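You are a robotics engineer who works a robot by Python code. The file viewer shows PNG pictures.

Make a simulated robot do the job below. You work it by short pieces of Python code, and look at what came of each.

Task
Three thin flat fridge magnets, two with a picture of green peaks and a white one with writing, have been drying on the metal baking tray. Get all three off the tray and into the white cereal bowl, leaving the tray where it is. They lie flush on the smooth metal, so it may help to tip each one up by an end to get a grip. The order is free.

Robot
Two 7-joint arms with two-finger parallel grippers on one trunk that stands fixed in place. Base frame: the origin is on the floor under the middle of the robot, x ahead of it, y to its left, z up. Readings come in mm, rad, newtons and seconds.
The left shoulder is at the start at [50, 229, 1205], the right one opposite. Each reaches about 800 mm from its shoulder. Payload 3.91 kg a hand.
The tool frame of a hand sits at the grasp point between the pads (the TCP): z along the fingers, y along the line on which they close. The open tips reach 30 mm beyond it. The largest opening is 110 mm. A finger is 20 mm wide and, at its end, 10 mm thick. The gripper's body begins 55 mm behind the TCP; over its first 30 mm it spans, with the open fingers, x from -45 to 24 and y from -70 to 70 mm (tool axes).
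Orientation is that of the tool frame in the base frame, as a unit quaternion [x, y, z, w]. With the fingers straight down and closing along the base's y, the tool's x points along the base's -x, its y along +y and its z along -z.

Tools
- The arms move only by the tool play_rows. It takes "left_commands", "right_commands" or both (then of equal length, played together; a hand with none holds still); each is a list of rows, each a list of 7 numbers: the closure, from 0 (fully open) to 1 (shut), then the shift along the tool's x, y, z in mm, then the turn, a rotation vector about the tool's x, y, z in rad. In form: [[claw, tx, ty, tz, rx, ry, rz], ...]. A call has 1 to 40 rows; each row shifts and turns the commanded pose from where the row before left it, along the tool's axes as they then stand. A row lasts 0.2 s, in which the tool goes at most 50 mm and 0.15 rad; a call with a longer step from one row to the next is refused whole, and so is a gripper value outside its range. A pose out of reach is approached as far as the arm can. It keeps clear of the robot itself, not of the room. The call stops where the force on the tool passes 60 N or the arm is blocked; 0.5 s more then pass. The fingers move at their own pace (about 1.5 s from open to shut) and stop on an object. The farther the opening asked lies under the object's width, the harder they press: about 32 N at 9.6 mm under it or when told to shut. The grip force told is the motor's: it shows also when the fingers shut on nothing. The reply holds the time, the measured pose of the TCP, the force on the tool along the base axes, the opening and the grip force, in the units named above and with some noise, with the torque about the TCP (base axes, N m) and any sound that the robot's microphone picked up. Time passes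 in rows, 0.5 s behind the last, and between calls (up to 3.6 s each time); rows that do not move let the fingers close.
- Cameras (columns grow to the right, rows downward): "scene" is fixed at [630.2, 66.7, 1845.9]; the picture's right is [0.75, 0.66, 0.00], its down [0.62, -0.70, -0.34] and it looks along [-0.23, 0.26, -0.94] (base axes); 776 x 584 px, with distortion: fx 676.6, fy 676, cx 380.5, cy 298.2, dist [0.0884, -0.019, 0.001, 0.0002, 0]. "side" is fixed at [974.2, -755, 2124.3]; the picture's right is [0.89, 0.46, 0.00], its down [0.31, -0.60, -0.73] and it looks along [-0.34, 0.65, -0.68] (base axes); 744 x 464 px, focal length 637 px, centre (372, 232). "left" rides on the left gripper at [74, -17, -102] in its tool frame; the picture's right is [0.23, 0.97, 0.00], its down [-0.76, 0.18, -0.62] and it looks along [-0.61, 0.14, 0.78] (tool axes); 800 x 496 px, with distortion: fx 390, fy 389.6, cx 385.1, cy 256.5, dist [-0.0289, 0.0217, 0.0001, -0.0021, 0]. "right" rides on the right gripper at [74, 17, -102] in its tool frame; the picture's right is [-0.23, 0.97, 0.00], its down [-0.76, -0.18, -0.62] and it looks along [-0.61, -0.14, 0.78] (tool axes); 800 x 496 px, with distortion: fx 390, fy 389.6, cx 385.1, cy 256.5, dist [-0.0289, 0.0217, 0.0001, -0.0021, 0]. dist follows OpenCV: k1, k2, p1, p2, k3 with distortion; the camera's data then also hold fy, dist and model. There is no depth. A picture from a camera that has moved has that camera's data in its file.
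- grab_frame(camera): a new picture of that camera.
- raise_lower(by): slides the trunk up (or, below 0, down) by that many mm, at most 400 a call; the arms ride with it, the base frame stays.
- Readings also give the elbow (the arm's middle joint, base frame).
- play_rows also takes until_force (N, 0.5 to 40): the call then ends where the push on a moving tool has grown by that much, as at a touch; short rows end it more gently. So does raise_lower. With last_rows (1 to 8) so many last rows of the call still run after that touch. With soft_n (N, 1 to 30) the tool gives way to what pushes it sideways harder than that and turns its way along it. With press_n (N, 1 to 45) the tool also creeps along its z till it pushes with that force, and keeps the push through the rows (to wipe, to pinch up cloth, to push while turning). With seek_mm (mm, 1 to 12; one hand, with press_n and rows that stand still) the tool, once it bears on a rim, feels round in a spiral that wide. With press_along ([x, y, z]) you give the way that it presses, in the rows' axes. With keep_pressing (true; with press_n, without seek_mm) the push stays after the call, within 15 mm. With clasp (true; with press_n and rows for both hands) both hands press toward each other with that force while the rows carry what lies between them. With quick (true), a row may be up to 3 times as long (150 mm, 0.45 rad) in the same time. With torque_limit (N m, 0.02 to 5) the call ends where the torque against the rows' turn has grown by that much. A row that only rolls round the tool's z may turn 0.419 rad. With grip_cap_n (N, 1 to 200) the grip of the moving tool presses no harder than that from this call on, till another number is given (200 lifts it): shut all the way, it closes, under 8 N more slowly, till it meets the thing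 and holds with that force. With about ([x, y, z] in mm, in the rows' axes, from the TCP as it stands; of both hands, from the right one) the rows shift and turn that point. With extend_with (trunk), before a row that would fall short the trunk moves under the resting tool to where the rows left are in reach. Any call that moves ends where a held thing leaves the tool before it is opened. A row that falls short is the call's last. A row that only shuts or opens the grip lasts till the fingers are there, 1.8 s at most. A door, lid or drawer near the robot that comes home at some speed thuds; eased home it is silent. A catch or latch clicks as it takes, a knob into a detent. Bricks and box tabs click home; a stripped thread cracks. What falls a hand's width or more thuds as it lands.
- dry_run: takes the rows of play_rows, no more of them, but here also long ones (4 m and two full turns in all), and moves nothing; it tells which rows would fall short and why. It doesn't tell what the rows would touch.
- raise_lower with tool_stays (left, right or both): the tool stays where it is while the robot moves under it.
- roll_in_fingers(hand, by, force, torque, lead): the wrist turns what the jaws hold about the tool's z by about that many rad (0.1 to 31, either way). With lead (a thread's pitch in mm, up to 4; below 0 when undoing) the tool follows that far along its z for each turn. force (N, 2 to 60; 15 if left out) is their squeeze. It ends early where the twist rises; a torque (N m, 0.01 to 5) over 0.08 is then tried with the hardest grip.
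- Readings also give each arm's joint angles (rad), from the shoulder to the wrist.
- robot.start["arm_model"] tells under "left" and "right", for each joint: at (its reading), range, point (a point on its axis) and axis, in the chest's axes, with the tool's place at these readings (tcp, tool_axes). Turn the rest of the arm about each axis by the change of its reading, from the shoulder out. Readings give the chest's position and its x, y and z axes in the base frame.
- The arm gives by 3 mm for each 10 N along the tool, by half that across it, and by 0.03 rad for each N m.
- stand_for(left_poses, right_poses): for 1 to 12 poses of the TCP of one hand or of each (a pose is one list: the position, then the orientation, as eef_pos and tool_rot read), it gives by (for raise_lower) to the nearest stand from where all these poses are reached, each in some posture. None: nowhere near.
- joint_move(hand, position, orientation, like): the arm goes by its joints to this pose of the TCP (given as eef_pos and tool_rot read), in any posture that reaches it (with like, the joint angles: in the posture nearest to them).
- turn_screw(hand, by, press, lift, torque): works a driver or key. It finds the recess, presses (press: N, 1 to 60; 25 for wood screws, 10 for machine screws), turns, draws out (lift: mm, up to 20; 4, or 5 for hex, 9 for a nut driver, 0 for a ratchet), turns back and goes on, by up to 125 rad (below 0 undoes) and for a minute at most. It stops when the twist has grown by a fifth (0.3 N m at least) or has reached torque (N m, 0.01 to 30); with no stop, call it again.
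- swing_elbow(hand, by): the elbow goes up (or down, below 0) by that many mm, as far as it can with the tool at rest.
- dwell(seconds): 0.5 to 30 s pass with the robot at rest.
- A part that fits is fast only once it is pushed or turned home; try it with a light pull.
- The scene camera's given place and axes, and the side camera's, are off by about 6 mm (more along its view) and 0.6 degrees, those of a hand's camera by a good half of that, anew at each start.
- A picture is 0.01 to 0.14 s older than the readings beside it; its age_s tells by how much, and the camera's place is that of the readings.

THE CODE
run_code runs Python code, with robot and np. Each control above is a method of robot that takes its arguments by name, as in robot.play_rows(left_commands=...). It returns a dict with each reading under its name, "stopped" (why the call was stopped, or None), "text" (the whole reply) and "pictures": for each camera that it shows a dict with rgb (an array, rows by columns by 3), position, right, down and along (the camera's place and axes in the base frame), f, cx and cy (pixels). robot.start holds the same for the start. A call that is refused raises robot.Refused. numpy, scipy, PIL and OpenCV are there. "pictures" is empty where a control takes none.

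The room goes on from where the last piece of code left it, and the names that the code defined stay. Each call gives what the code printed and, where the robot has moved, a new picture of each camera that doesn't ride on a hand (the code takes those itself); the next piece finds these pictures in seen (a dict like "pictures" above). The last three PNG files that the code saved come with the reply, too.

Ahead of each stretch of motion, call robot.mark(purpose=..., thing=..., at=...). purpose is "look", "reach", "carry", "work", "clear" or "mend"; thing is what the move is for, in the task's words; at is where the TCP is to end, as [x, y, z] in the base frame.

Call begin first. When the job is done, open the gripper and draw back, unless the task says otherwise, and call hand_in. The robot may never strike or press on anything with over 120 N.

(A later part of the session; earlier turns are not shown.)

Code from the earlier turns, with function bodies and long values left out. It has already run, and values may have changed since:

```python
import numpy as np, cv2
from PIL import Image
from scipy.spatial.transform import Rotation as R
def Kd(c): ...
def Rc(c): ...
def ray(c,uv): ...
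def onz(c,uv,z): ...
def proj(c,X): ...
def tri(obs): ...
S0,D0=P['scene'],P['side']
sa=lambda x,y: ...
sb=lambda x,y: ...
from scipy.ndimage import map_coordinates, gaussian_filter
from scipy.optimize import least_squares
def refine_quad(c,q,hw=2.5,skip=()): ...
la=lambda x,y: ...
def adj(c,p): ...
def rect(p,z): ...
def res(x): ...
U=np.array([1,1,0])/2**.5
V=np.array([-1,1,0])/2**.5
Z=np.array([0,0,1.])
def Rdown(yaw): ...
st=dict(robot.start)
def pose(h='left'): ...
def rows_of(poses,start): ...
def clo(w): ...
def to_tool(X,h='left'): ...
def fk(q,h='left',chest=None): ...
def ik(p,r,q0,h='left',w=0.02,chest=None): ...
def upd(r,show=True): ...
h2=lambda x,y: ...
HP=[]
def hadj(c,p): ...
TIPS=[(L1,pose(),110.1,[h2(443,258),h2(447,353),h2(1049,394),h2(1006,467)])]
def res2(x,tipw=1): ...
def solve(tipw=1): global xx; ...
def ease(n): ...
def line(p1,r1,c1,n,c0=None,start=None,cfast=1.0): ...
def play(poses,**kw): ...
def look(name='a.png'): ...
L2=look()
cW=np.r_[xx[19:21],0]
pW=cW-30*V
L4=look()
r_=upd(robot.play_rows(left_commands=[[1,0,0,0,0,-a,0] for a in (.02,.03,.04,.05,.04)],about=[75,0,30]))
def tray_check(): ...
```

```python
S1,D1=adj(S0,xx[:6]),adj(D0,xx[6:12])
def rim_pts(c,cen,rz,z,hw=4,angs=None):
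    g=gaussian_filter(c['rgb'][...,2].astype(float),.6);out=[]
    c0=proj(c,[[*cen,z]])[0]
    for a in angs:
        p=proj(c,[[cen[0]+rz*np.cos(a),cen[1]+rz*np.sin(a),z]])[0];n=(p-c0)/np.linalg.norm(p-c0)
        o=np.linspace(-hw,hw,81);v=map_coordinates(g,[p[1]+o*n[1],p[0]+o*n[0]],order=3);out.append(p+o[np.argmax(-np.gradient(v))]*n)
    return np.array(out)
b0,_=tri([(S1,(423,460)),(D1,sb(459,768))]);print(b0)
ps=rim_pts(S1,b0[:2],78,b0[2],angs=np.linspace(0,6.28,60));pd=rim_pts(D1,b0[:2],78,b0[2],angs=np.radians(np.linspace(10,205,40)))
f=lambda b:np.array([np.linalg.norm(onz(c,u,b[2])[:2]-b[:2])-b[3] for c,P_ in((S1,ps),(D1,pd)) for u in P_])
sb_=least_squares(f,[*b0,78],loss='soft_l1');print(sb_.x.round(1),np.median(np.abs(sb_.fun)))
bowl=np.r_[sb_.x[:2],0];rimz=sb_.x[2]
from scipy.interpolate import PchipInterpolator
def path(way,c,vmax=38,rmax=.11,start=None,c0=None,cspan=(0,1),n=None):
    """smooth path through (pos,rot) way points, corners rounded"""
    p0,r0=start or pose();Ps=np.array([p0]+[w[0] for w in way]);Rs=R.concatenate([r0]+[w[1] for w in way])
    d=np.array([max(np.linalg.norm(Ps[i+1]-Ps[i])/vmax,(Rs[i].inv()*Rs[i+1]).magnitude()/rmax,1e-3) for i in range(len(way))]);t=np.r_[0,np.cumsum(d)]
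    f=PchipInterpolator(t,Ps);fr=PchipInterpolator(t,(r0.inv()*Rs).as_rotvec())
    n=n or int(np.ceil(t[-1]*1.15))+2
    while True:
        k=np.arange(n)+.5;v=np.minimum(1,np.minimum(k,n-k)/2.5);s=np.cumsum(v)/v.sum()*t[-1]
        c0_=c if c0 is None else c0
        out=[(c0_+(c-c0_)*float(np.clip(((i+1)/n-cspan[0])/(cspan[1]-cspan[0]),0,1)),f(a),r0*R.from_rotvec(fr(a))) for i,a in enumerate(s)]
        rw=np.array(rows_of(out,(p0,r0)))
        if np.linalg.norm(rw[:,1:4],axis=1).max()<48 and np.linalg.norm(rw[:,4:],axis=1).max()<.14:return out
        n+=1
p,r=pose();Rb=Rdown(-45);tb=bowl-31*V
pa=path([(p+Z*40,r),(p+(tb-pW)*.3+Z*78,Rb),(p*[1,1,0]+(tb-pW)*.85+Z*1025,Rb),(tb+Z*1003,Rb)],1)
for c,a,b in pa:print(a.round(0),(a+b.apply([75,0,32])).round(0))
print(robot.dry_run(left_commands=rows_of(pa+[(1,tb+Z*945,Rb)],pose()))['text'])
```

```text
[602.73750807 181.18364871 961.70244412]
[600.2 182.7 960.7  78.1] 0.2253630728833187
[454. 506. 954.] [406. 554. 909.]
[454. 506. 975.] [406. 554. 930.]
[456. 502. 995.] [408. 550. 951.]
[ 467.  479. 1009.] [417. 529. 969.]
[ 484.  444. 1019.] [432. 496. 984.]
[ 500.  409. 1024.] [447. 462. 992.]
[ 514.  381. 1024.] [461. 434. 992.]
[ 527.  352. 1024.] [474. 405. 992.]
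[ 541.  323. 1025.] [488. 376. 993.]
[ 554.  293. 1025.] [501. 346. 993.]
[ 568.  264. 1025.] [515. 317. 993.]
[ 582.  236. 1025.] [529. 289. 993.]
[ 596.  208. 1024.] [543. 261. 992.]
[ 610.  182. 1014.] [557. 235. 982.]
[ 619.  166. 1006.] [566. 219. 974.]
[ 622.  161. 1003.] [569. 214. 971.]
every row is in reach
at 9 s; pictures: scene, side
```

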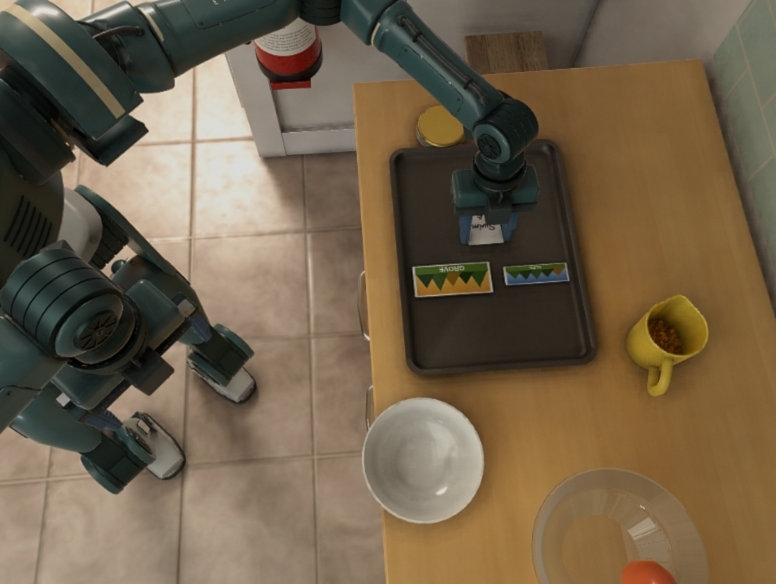

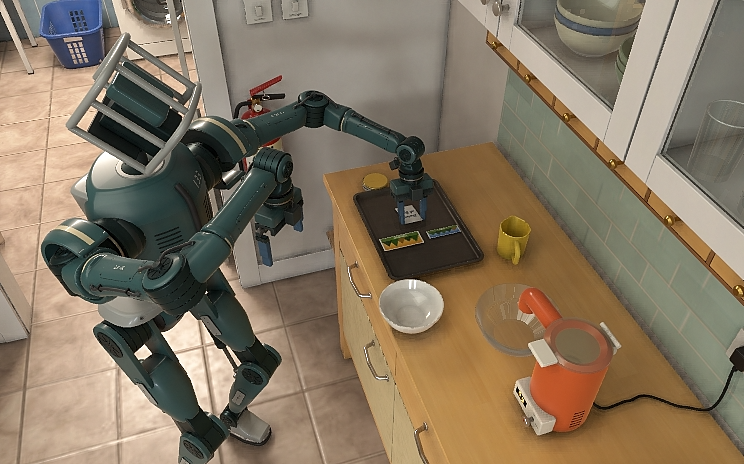

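```python
robot.mark(purpose='carry',thing='white magnet with writing, to the white cereal bowl',at=list(map(float,tb+Z*947)))
r_=play(pa);L6=look();tray_check();print(st['left_joint angles'])
```

```text
t 12.4 stop None pos [621.7, 162.1, 1005.4] rot [0.384, 0.923, -0.002, 0.0] F [0.9, 0.0, -0.3] T [-0.01, 0.02, -0.01] w 51.3 gf 31.9
nl -18 18 0.83 | nr 1 0 0.99 | fl 1 0 1.0 | fr 1 0 0.99 | bowl 18 -6 0.1 | 
[1.461, 0.281, -1.337, 0.827, 1.358, -1.644, -0.26]
at 12 s; pictures: scene, side, a.png
```

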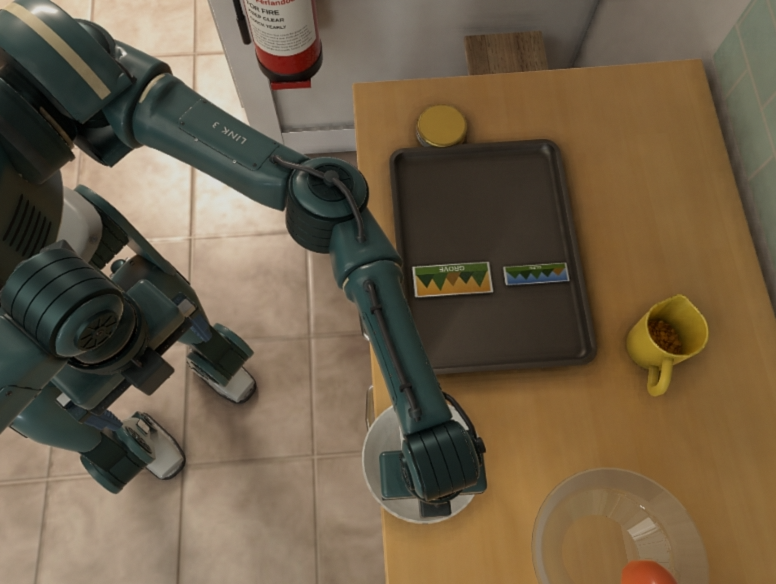

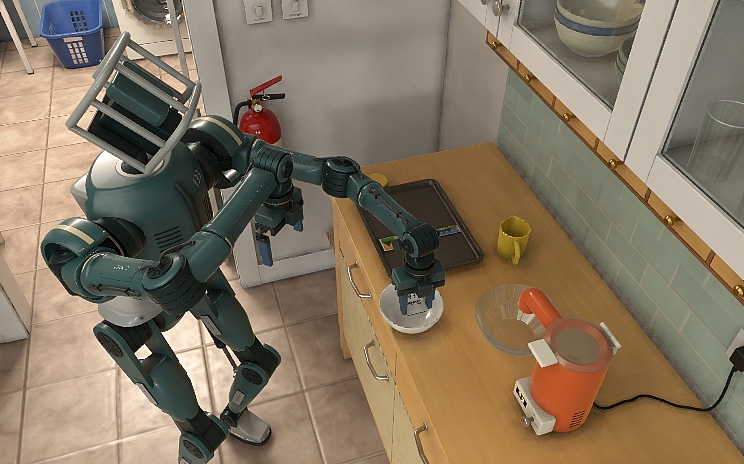

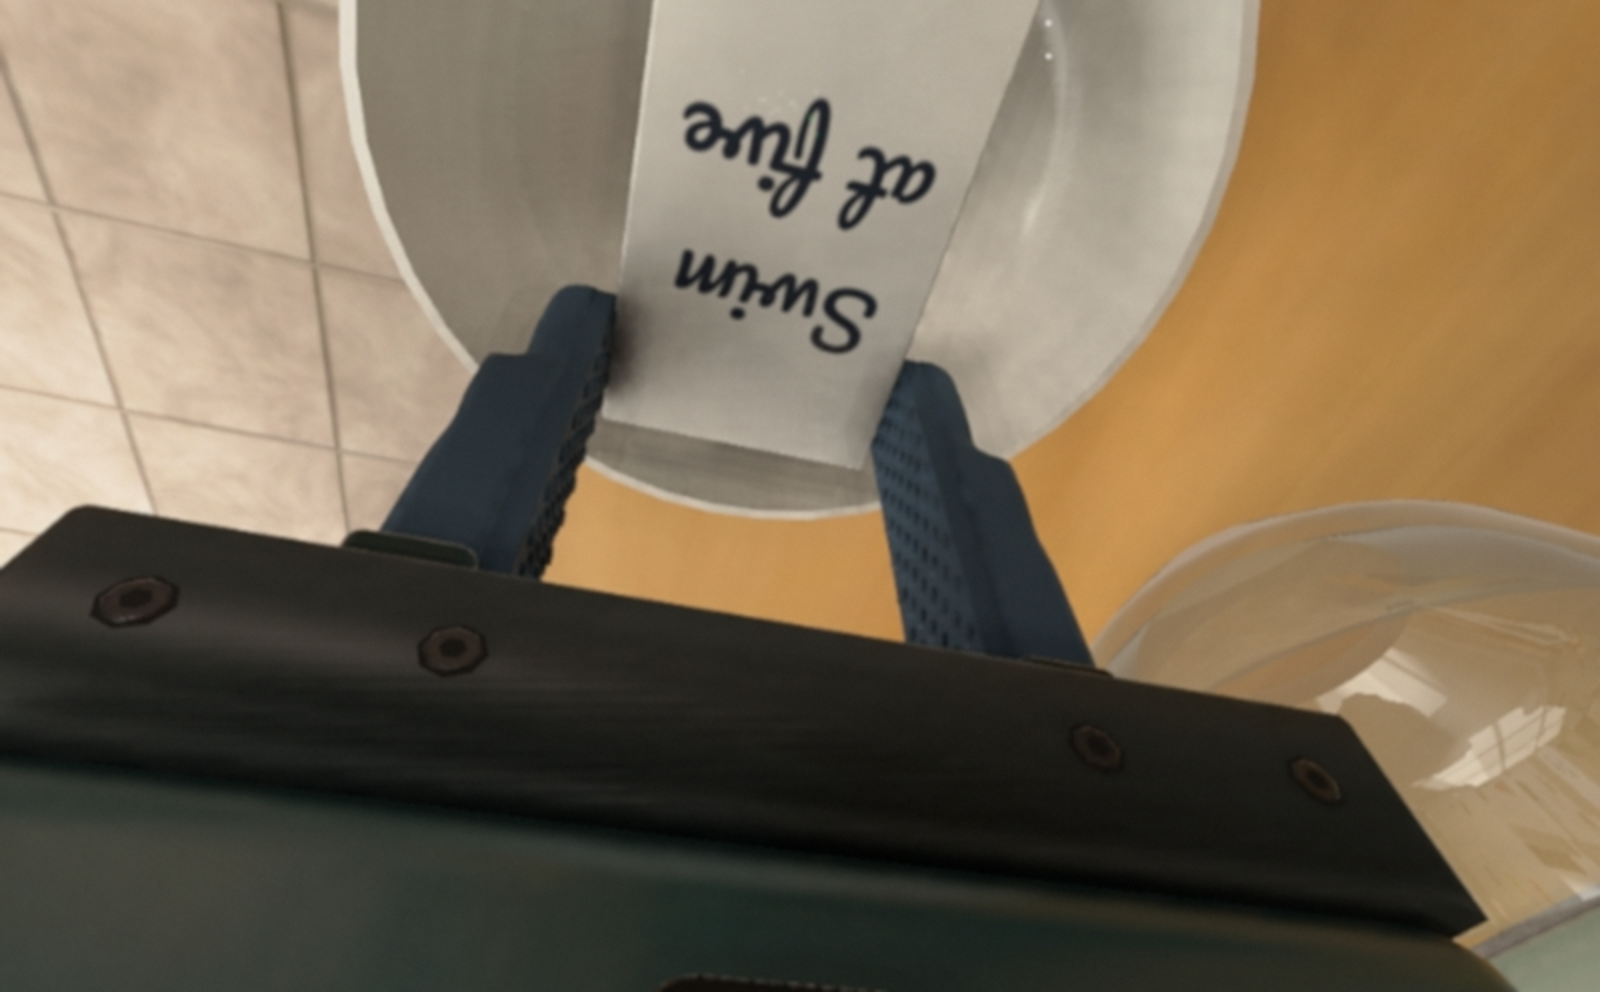

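```python
c6=hadj(L6,xx[12:18])
rp=[h2(*u) for u in[(339,20),(350,140),(385,255),(450,350),(640,495),(760,519),(850,517),(1040,441),(1130,362),(1215,230),(1255,90)]]
f2=lambda b:np.r_[f(b)*.3,[np.linalg.norm(onz(c6,u,b[2])[:2]-b[:2])-b[3] for u in rp]]
s2=least_squares(f2,sb_.x,loss='soft_l1');print(s2.x.round(1),s2.fun[-11:].round(1))
s3=least_squares(lambda b:[np.linalg.norm(onz(c6,u,b[2])[:2]-b[:2])-78.1 for u in rp],sb_.x[:3]);print(s3.x.round(1))
bowl=np.r_[(s2.x[:2]+s3.x[:2])/2,0]
assert np.linalg.norm(bowl[:2]-sb_.x[:2])<6
tb=bowl-29*V
play(line(tb+Z*974,Rb,1,3))
r_=play([(1,tb+Z*z,Rb) for z in np.arange(970,938,-3.)],until_force=1.8)
L7=look()
```

```text
[600.6 183.2 961.   78.1] [-0.3 -0.1  0.6 -0.7  0.  -0.6 -0.1  0.6  1.4  2.   1.9]
[599.8 184.7 962.7]
t 13.5 stop None pos [620.0, 163.0, 974.9] rot [0.384, 0.923, -0.002, 0.0] F [0.4, 0.5, 0.2] T [-0.01, 0.0, -0.02] w 51.3 gf 31.8
t 15.5 stop stopped in row 8 (left hand): the force on the tool changed by as much as was asked; the commanded pose now lies on the row's line, as far along as the tool got pos [621.1, 165.3, 954.6] rot [0.379, 0.925, 0.002, 0.002] F [-1.0, 0.6, -0.5] T [0.0, 0.0, 0.03] w 51.3 gf 31.9
at 15 s; pictures: scene, side, a.png
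```

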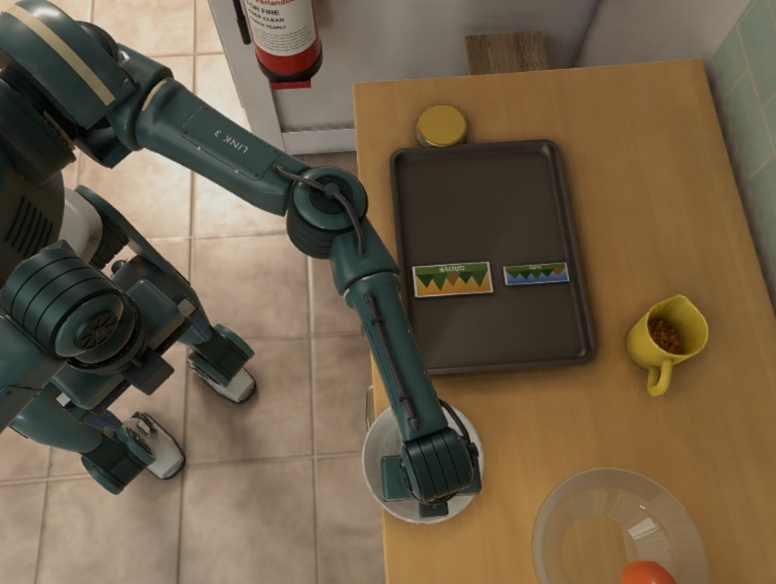

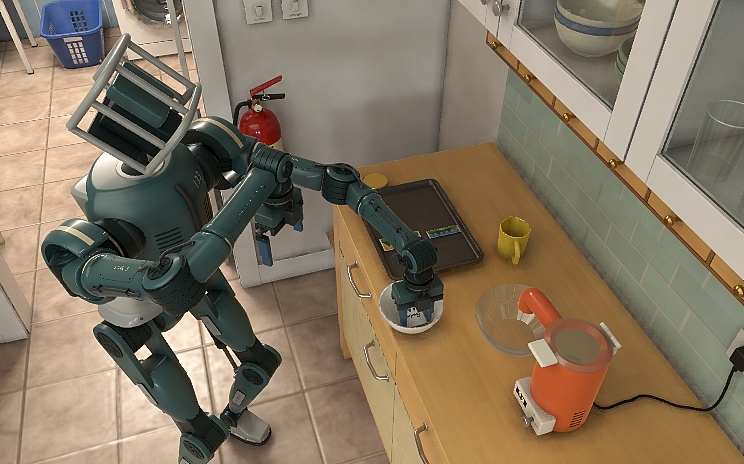

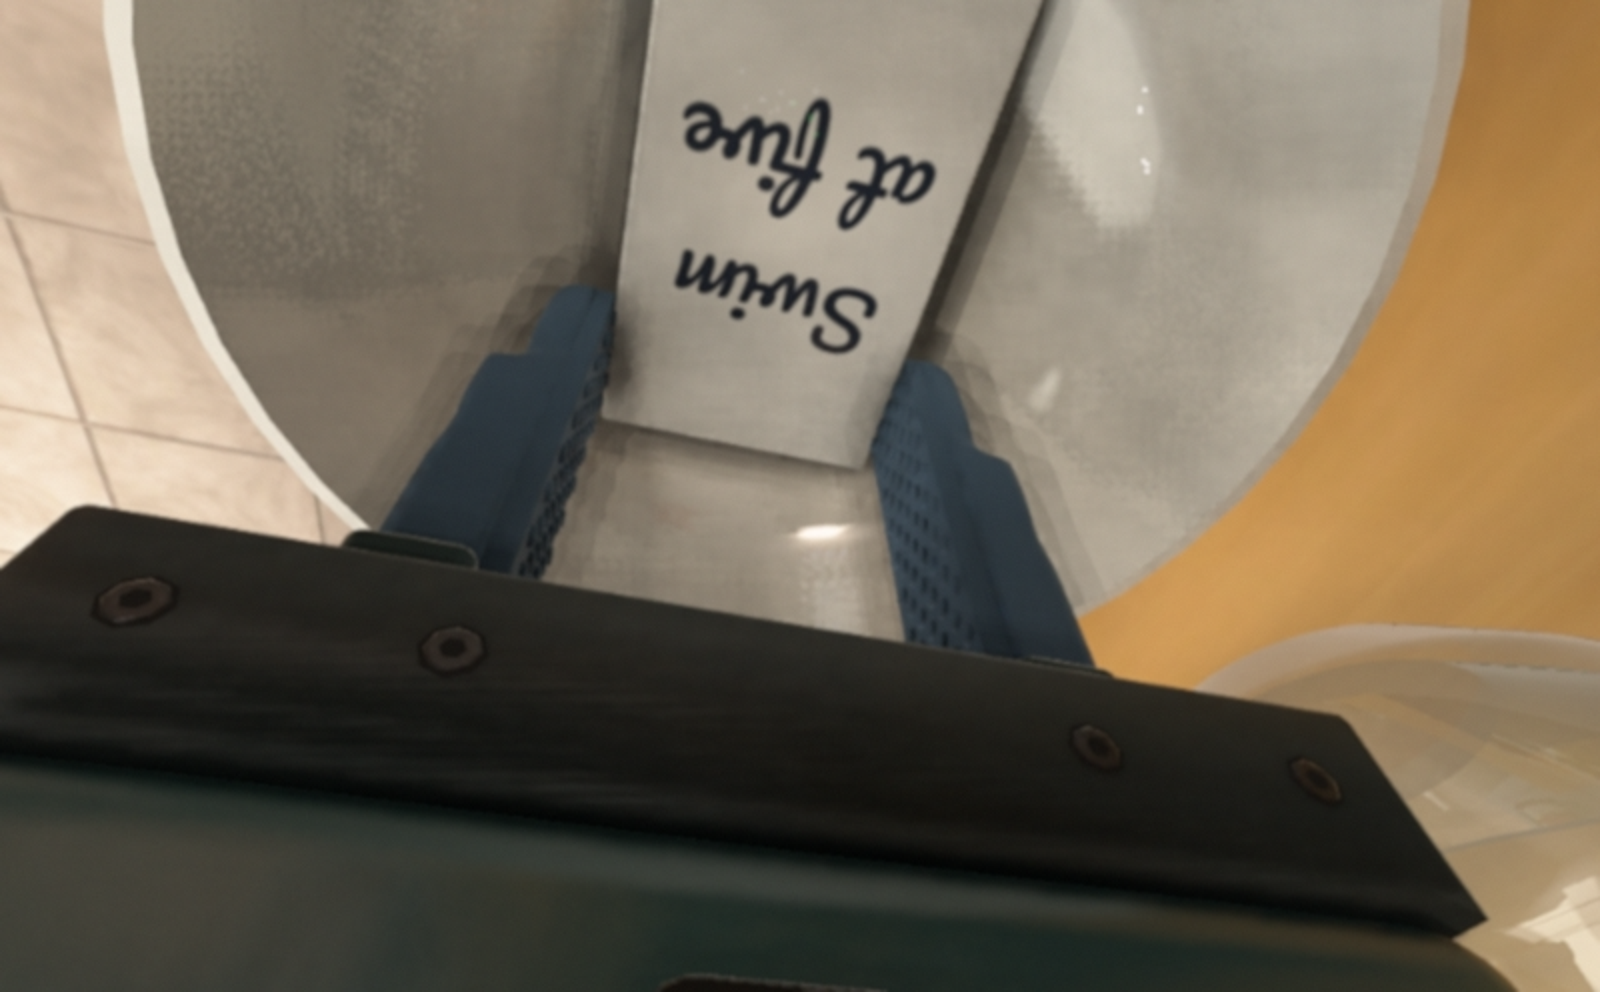

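```python
sh=np.array([1.,1.,0])
cB=np.r_[xx[29:31],0]+sh;cG=np.r_[xx[24:26],0]+sh
pB=cB-33*U;RB=Rdown(45)
p,r=pose()
robot.mark(purpose='clear',thing='white magnet with writing',at=list(map(float,p+Z*45)))
up=[(clo(57.5),p+Z*2.5,r),(clo(57.5),p+Z*2.5,r),(clo(57.5),p+Z*10,r),(clo(57.5),p+Z*27,r),(clo(57.5),p+Z*48,r)]
pa=path([(p*[1,1,0]+(pB-tb)*.2+Z*1022,Rdown(-27)),(p*[1,1,0]+(pB-tb)*.85+Z*990,Rdown(38)),(pB+Z*955,RB)],clo(47),start=up[-1][1:],c0=clo(57.5),cspan=(.2,.7),rmax=.125)
for c,a,b in pa:print(round(c,2),a.round(0))
d=robot.dry_run(left_commands=rows_of(up+pa+[(1,pB+Z*935,RB),(1,pB+Z*948+7*U,RB*R.from_rotvec([0,.18,0])),(1,pB+Z*990+7*U,RB*R.from_rotvec([0,.18,0]))],pose()))['text'];print(d)
assert 'every row' in d
play(up);L8=look('b.png')
```

```text
0.48 [ 620.  170. 1004.]
0.48 [ 616.  183. 1010.]
0.48 [ 610.  206. 1018.]
0.48 [ 604.  227. 1022.]
0.49 [ 598.  248. 1022.]
0.5 [ 593.  268. 1021.]
0.51 [ 587.  286. 1020.]
0.52 [ 582.  305. 1018.]
0.53 [ 577.  323. 1016.]
0.55 [ 572.  342. 1013.]
0.56 [ 567.  360. 1009.]
0.57 [ 562.  379. 1005.]
0.57 [ 556.  399. 1001.]
0.57 [550. 420. 995.]
0.57 [544. 441. 989.]
0.57 [537. 466. 973.]
0.57 [532. 481. 959.]
0.57 [530. 486. 955.]
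every row is in reach
t 16.8 stop None pos [621.7, 163.2, 1003.7] rot [0.379, 0.925, 0.002, 0.002] F [-0.5, -0.6, -0.3] T [0.01, 0.02, 0.01] w 57.0 gf 0.1
at 17 s; pictures: scene, side, b.png
```

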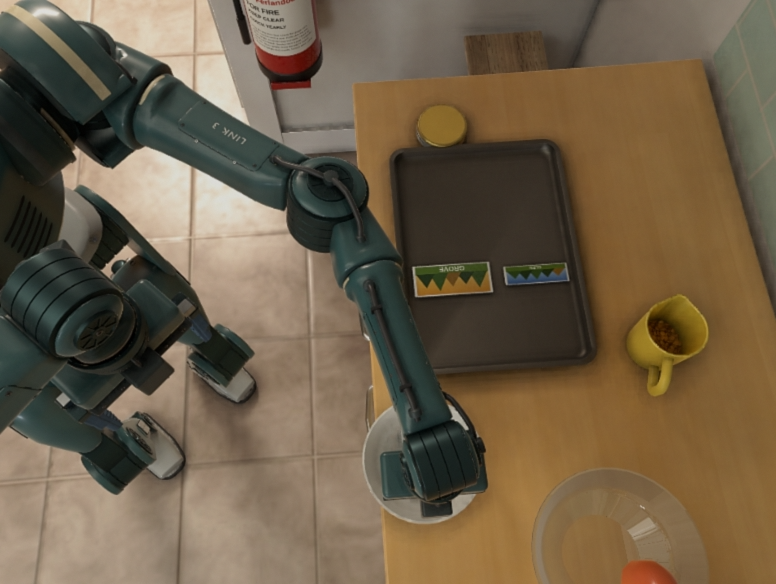

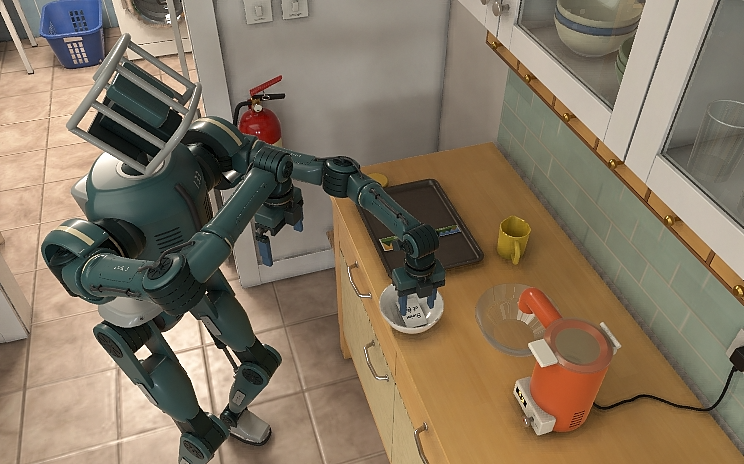

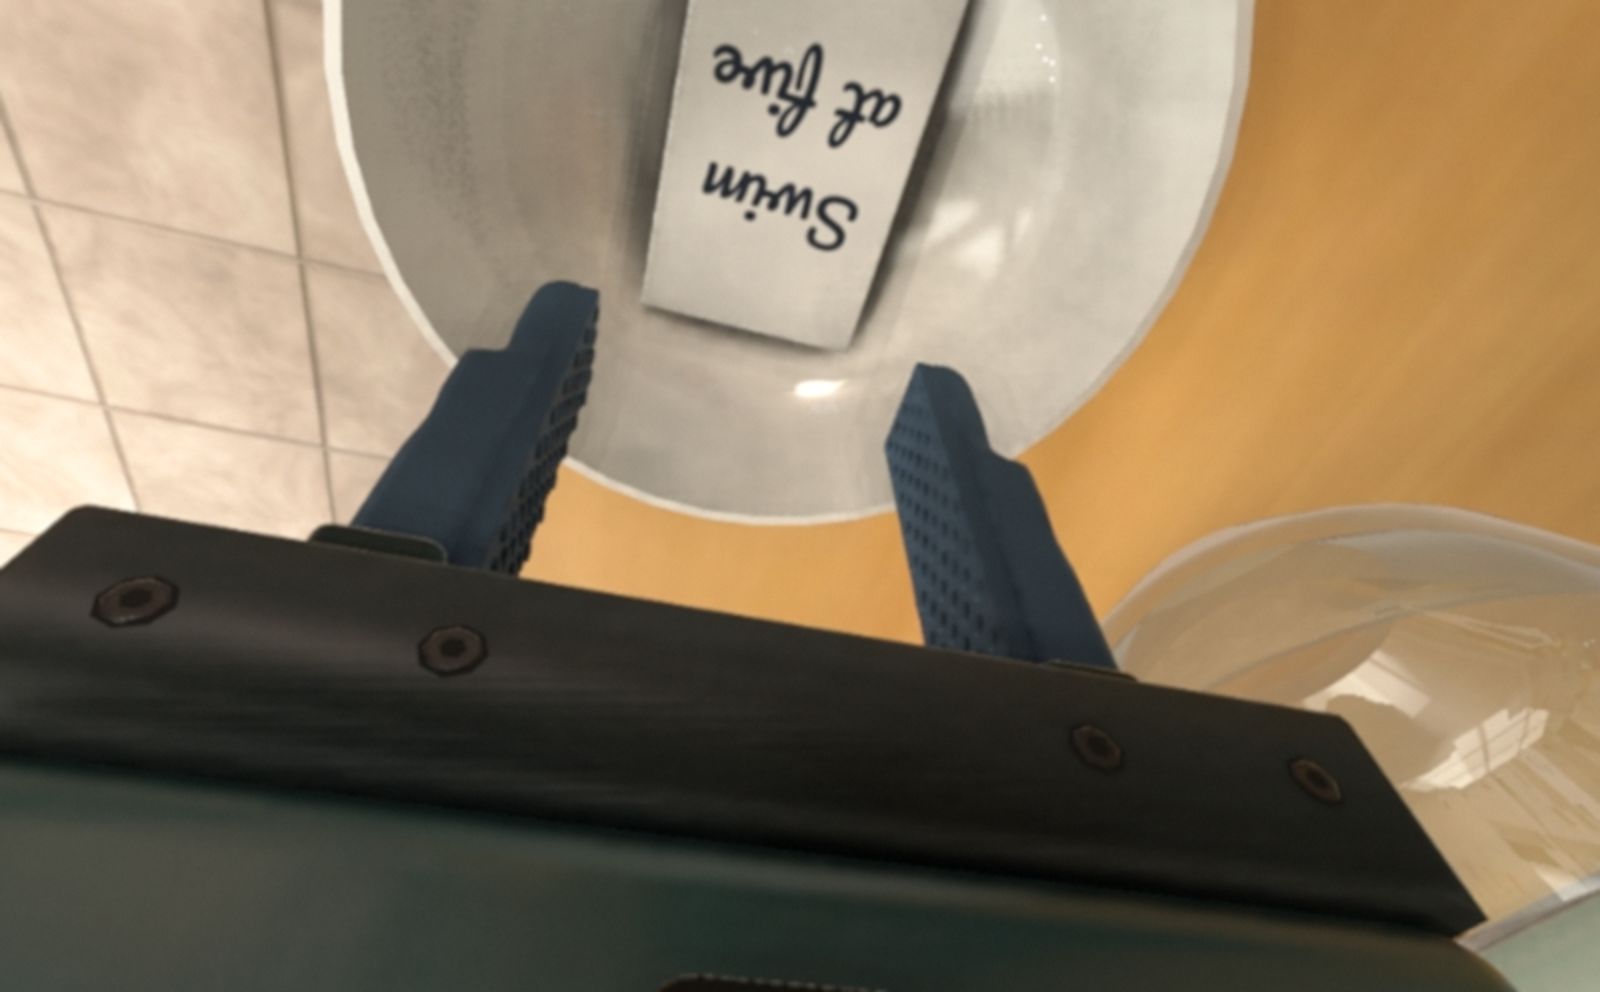

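```python
robot.mark(purpose='reach',thing='narrow magnet with green peaks',at=list(map(float,pB+Z*934.5)))
p,r=pose()
pa=path([(p*[1,1,0]+(pB-tb)*.2+Z*1020,Rdown(-27)),(p*[1,1,0]+(pB-tb)*.85+Z*985,Rdown(38)),(pB+Z*950,RB)],clo(47),rmax=.135)
pa=[(clo(57.5) if i<5 else clo(47),a,b) for i,(c,a,b) in enumerate(pa)]
play(pa);L9=look()
QB=rect(xx[29:34],xx[18])+sh
print(to_tool(QB).round(1))
print(((proj(hadj(L9,xx[12:18]),QB)+.5)*2-.5).round());print(st['left_joint angles'])
```

```text
t 20.6 stop None pos [532.4, 487.1, 950.2] rot [-0.379, 0.925, -0.001, -0.001] F [-0.8, 0.8, -0.1] T [0.0, -0.01, -0.01] w 47.3 gf 0.0
[[ 16.5  15.9  44.2]
 [-78.5  16.7  43.9]
 [-78.7 -13.6  44. ]
 [ 16.2 -14.4  44.2]]
[[842. 290.]
 [743. 622.]
 [630. 603.]
 [688. 255.]]
[1.267, 0.981, -1.25, 1.033, 1.396, -1.541, 0.806]
at 21 s; pictures: scene, side, a.png
```

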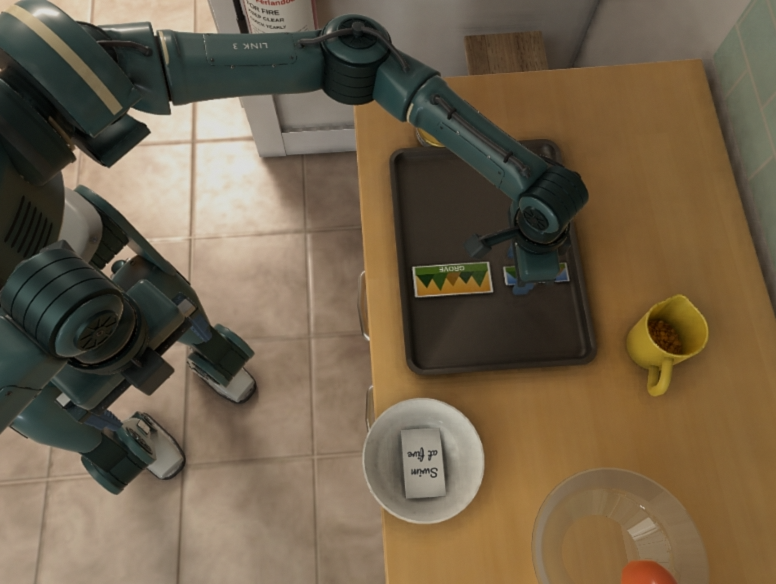

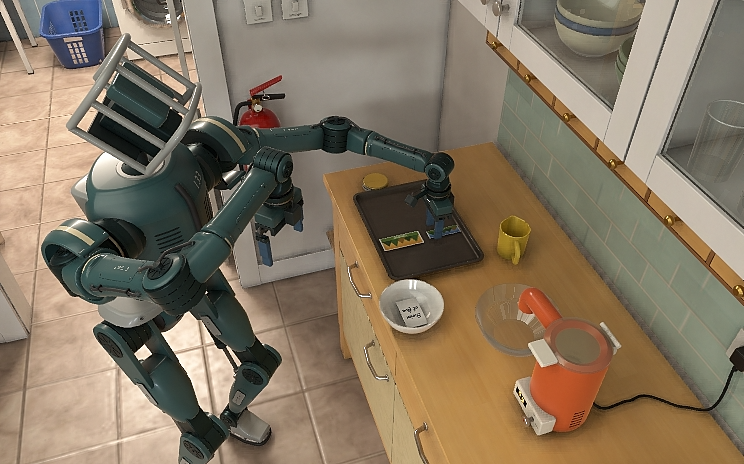

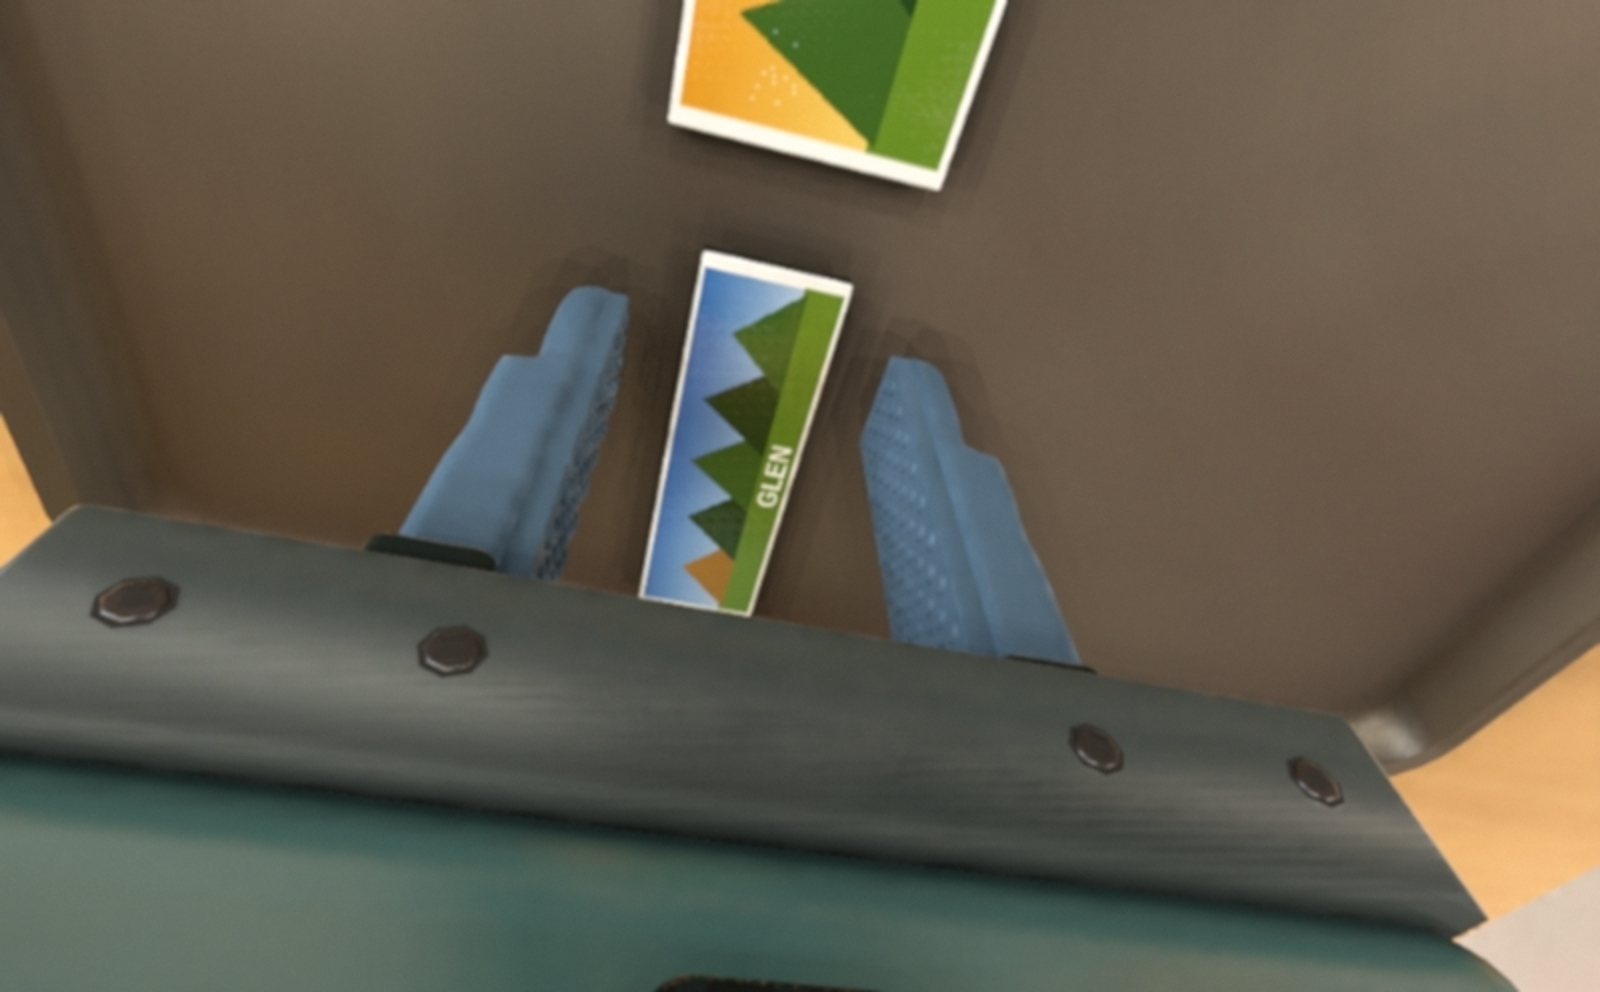

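```python
zt=906.5
c9=hadj(L9,xx[12:18])
QBm=np.array([onz(c9,h2(*u),zt) for u in[(853,284),(750,616),(639,597),(703,250)]]);print(to_tool(QBm).round(1))
QGm=np.array([onz(c9,h2(*u),zt) for u in[(1007,1),(941,191),(667,122),(682,1)]]);print(to_tool(QGm).round(1))
# check of the camera with the held white magnet
c4=hadj(L4,xx[12:18]);p4,r4=np.array([459.9,502.4,934.7]),R.from_quat([0.381,0.925,-0.001,0.004])
print(r4.inv().apply(np.array([onz(c4,h2(*u),zt) for u in[(603,416),(861,470),(654,1),(1042,1)]])-p4).round(1))
ne=(QBm[0]+QBm[3])/2;ax=(QBm[1]+QBm[2])/2-ne;ax/=np.linalg.norm(ax);yawB=np.degrees(np.arctan2(ax[1],ax[0]));print(yawB)
pB=(ne+14*ax)*[1,1,0];RB=Rdown(yawB);print(pB)
r_=play([(clo(47),pB+Z*z,RB) for z in (945.5,941.5,938.5,936.5,935,933.5,932,930.5)],until_force=2.5)
L10=look()
```

```text
[[ 18.3  17.6  43.7]
 [-75.5  18.   43.5]
 [-75.4 -11.6  43.5]
 [ 18.  -11.8  43.8]]
[[ 68.4  27.6  43.8]
 [ 38.7  27.9  43.8]
 [ 38.4 -21.8  43.8]
 [ 56.3 -22.1  43.9]]
[[-13.9 -26.2  28.3]
 [-14.4  26.1  28.3]
 [ 55.9 -26.3  27.7]
 [ 68.7  26.4  27.7]]
44.736222350430154
[527.32134953 486.16280909   0.        ]
t 22.8 stop stopped in row 8 (left hand): the force on the tool changed by as much as was asked; the commanded pose now lies on the row's line, as far along as the tool got pos [525.8, 487.2, 933.8] rot [-0.384, 0.924, -0.001, 0.001] F [-0.9, -0.2, 0.4] T [-0.02, -0.01, 0.0] w 47.3 gf 0.0
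at 23 s; pictures: scene, side, a.png
```

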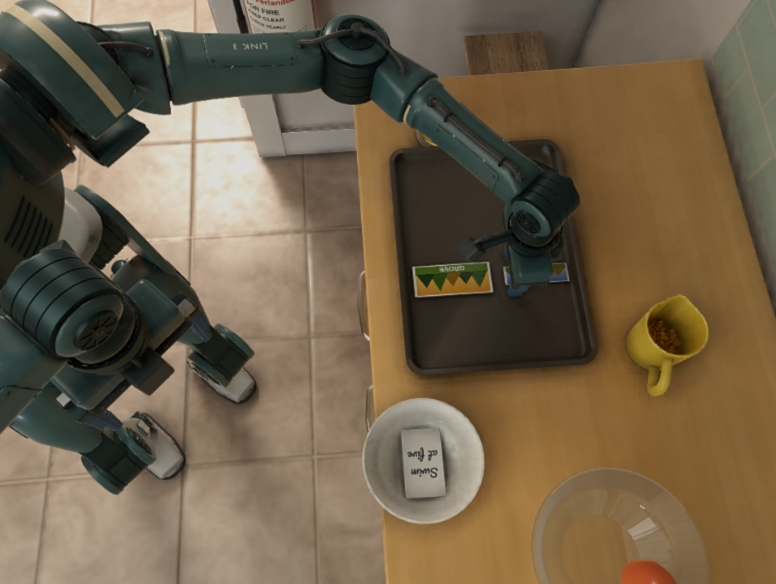

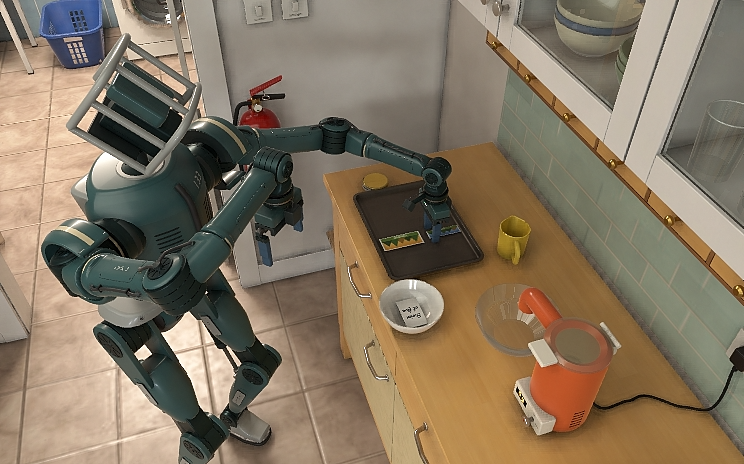

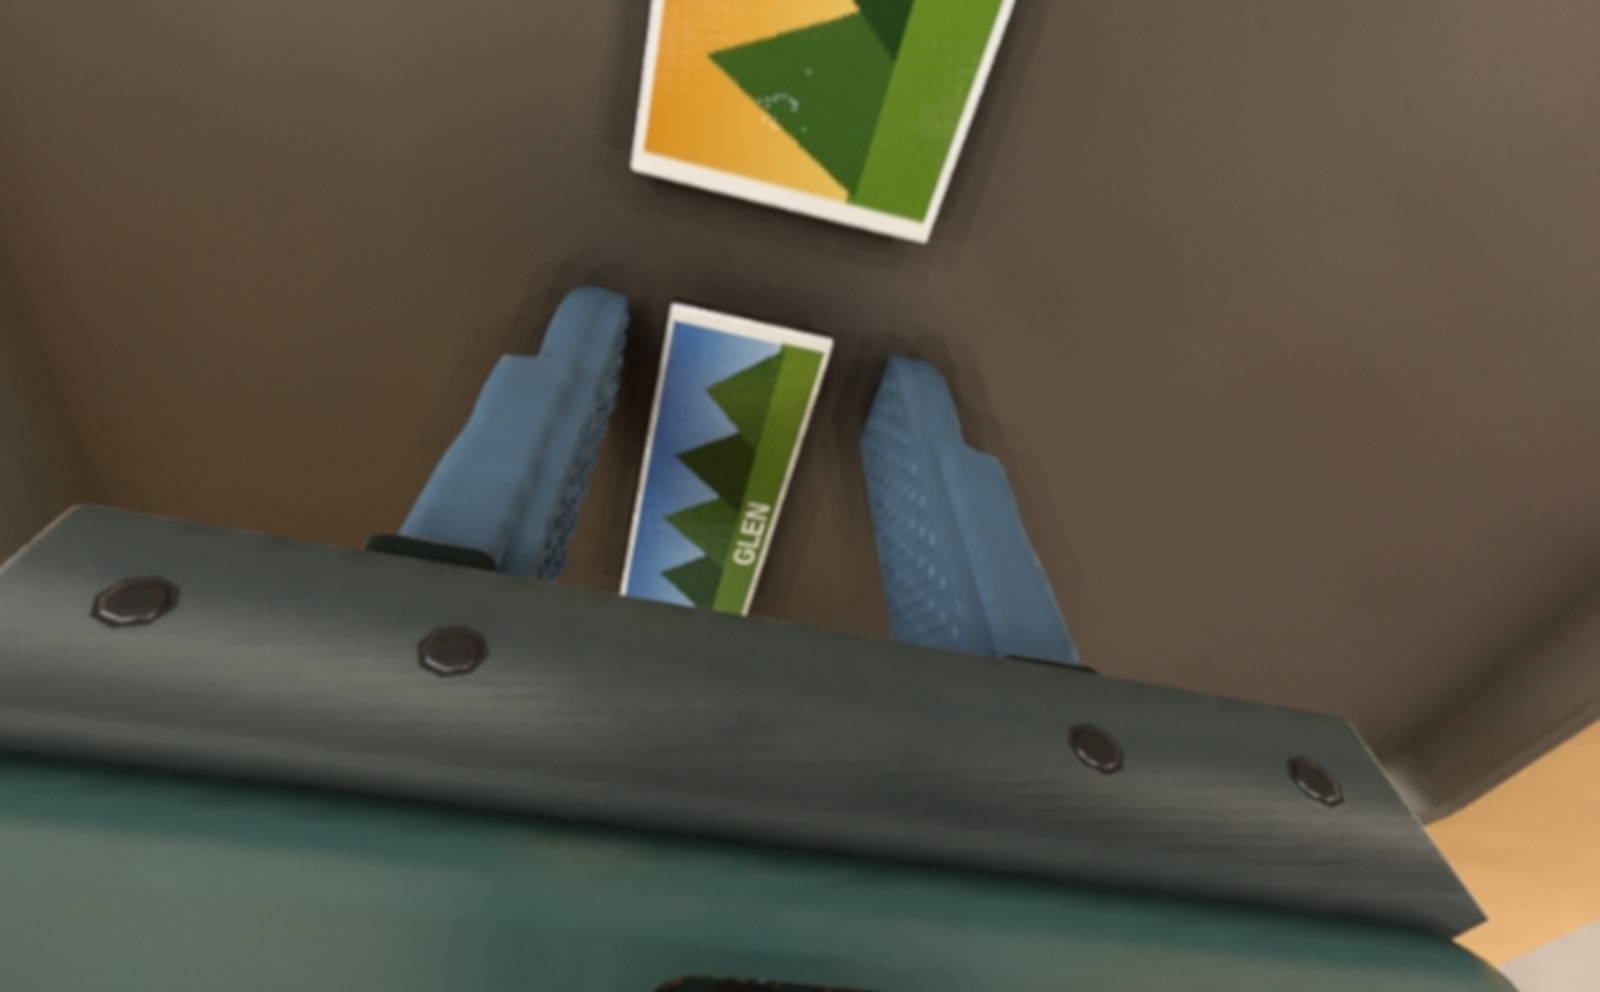

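```python
r_=upd(robot.play_rows(left_commands=[[clo(47),0,0,0.6,0,0,0],[1,0,0,0,0,0,0],[1,0,0,0,0,0,0],[1,0,0,0,0,0,0]]))
if 26<st['left_grip_width']<32:
    robot.mark(purpose='work',thing='narrow magnet with green peaks: tip it up by an end',at=list(map(float,pB+Z*948+U*7)))
    r_=upd(robot.play_rows(left_commands=[[1,0,0,0,0,a,0] for a in (.02,.03,.04,.045,.035)],about=[-83,0,30]))
L11=look();tray_check()
```

```text
t 24.1 stop None pos [526.2, 486.8, 934.1] rot [-0.384, 0.924, 0.001, 0.001] F [-0.7, 0.9, 2.5] T [-0.03, -0.02, 0.01] w 28.0 gf 32.1
t 25.5 stop None pos [530.3, 491.1, 944.8] rot [-0.382, 0.92, -0.033, -0.077] F [0.7, 0.5, -0.1] T [-0.01, 0.02, 0.0] w 29.3 gf 0.0
nl 1 1 0.99 | nr 1 2 0.95 | fl 2 1 0.99 | fr 2 1 0.91 | bowl 2 0 0.94 |
at 25 s; pictures: scene, side, a.png
```

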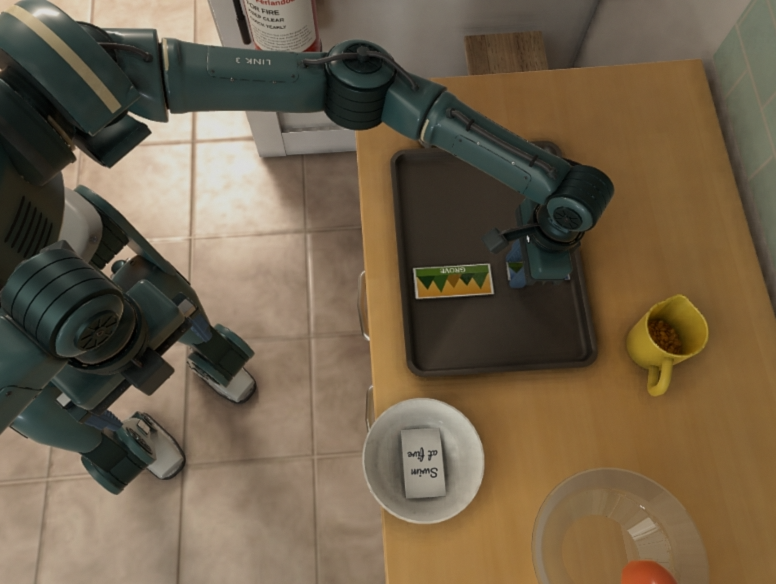

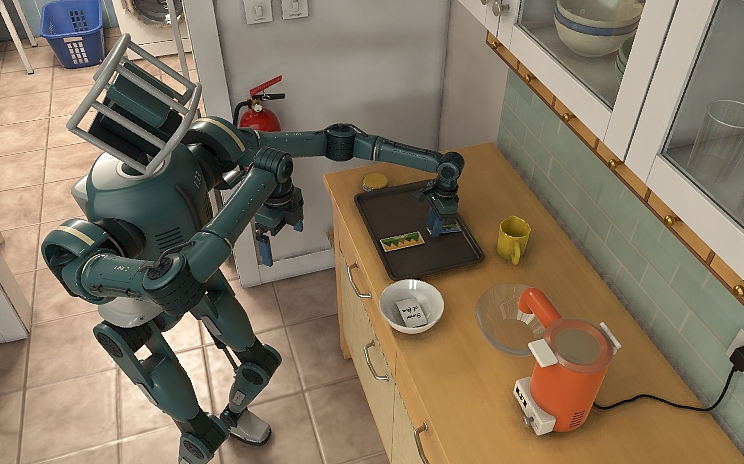

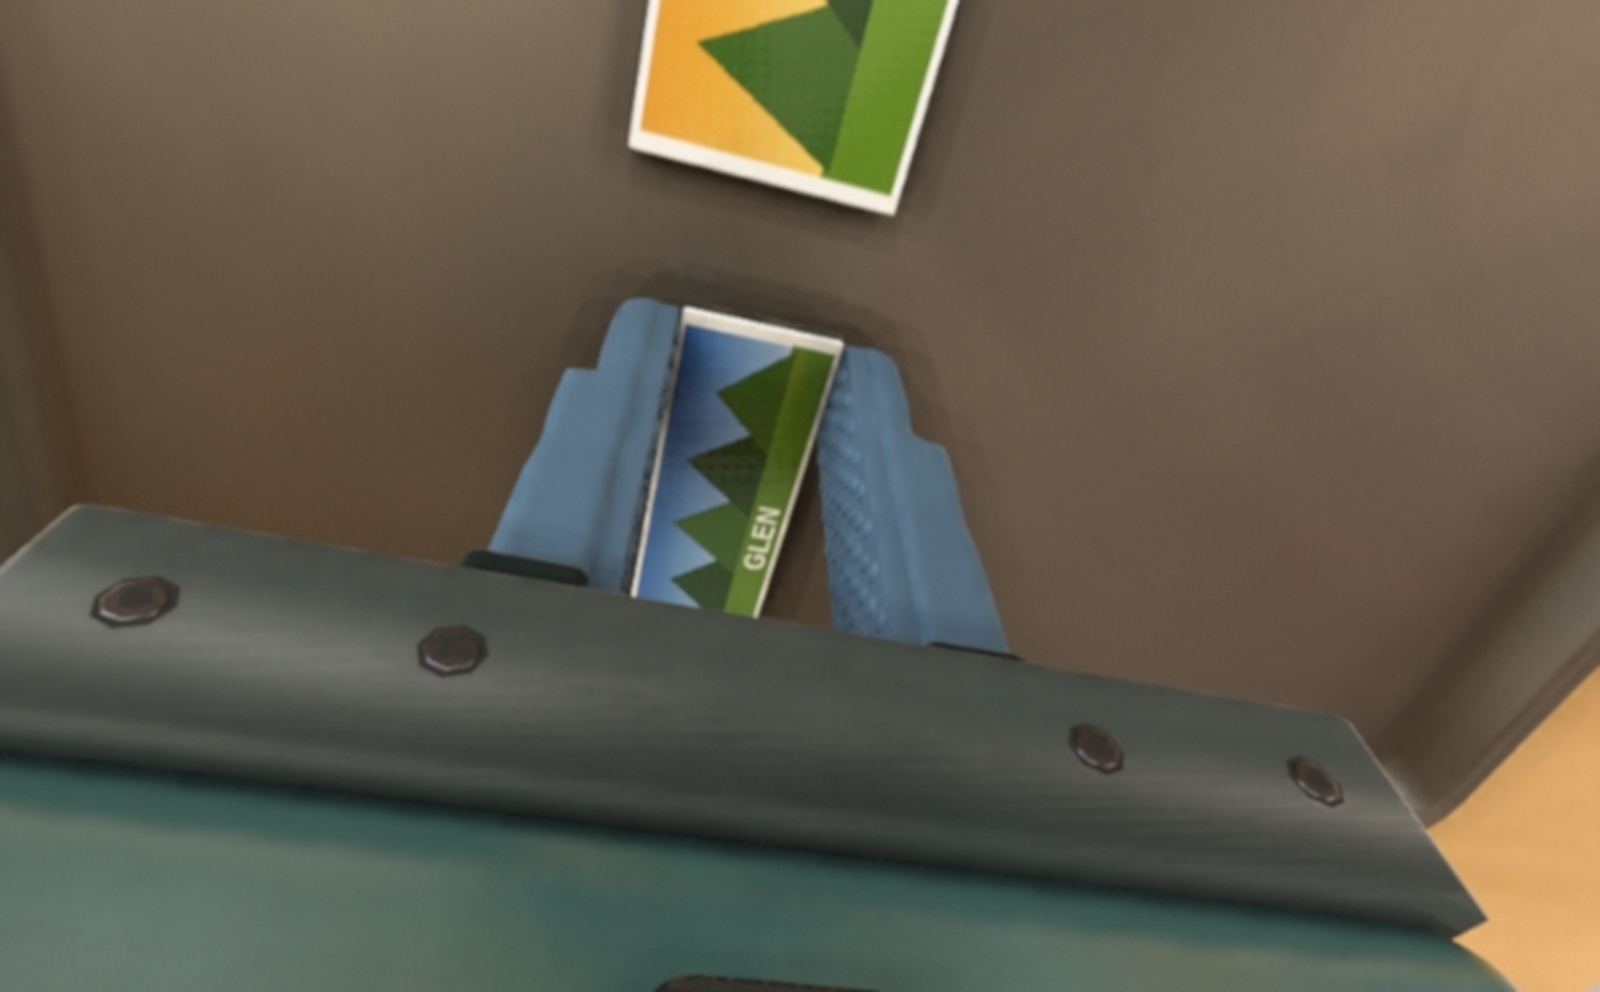

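```python
print(r_['text'])
g=robot.grab_frame(camera='left');print({k:v for k,v in g.items() if k!='pictures'})
Image.fromarray(g['pictures']['left']['rgb']).crop((280,120,480,320)).resize((1000,1000),Image.BICUBIC).save('a.png')
Image.fromarray(seen['side']['rgb']).crop((400,190,490,260)).resize((1080,840),Image.BICUBIC).save('b.png')
```

```text
time_s: 25.5
left_eef_pos: [530.3, 491.1, 944.8]
left_tool_rot: [-0.382, 0.92, -0.033, -0.077]
left_force: [0.7, 0.5, -0.1]
left_wrist_torque: [-0.01, 0.02, 0.0]
left_grip_width: 29.3
left_grip_force: 0.0
left_joint angles: [1.295, 0.867, -1.232, 0.756, 1.461, -1.662, 0.653]
left_elbow: [259.6, 451.2, 1148.5]
right_eef_pos: [349.4, 44.0, 1188.9]
right_tool_rot: [-0.002, 1.0, 0.0, 0.0]
right_force: [-0.1, 0.8, -0.5]
right_wrist_torque: [0.02, 0.02, 0.0]
right_grip_width: 110.3
right_grip_force: 0.0
right_joint angles: [1.943, 0.129, -1.396, 1.655, -1.178, 1.749, -1.548]
right_elbow: [336.7, -249.5, 1316.9]
left joints allow a turn about the tool's z of: [3.665, -2.269]
trunk travel left (down, up): [-423.0, 80.0]
chest position: [0.7, -0.6, 1202.1]
chest axes: [[1.0, 0.0, -0.0003], [0.0, 1.0, 0.0], [0.0003, 0.0, 1.0]]
{'stopped': None, 'text': 'taken', 'taken': ''}
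at 25 s; pictures: a.png, b.png
```

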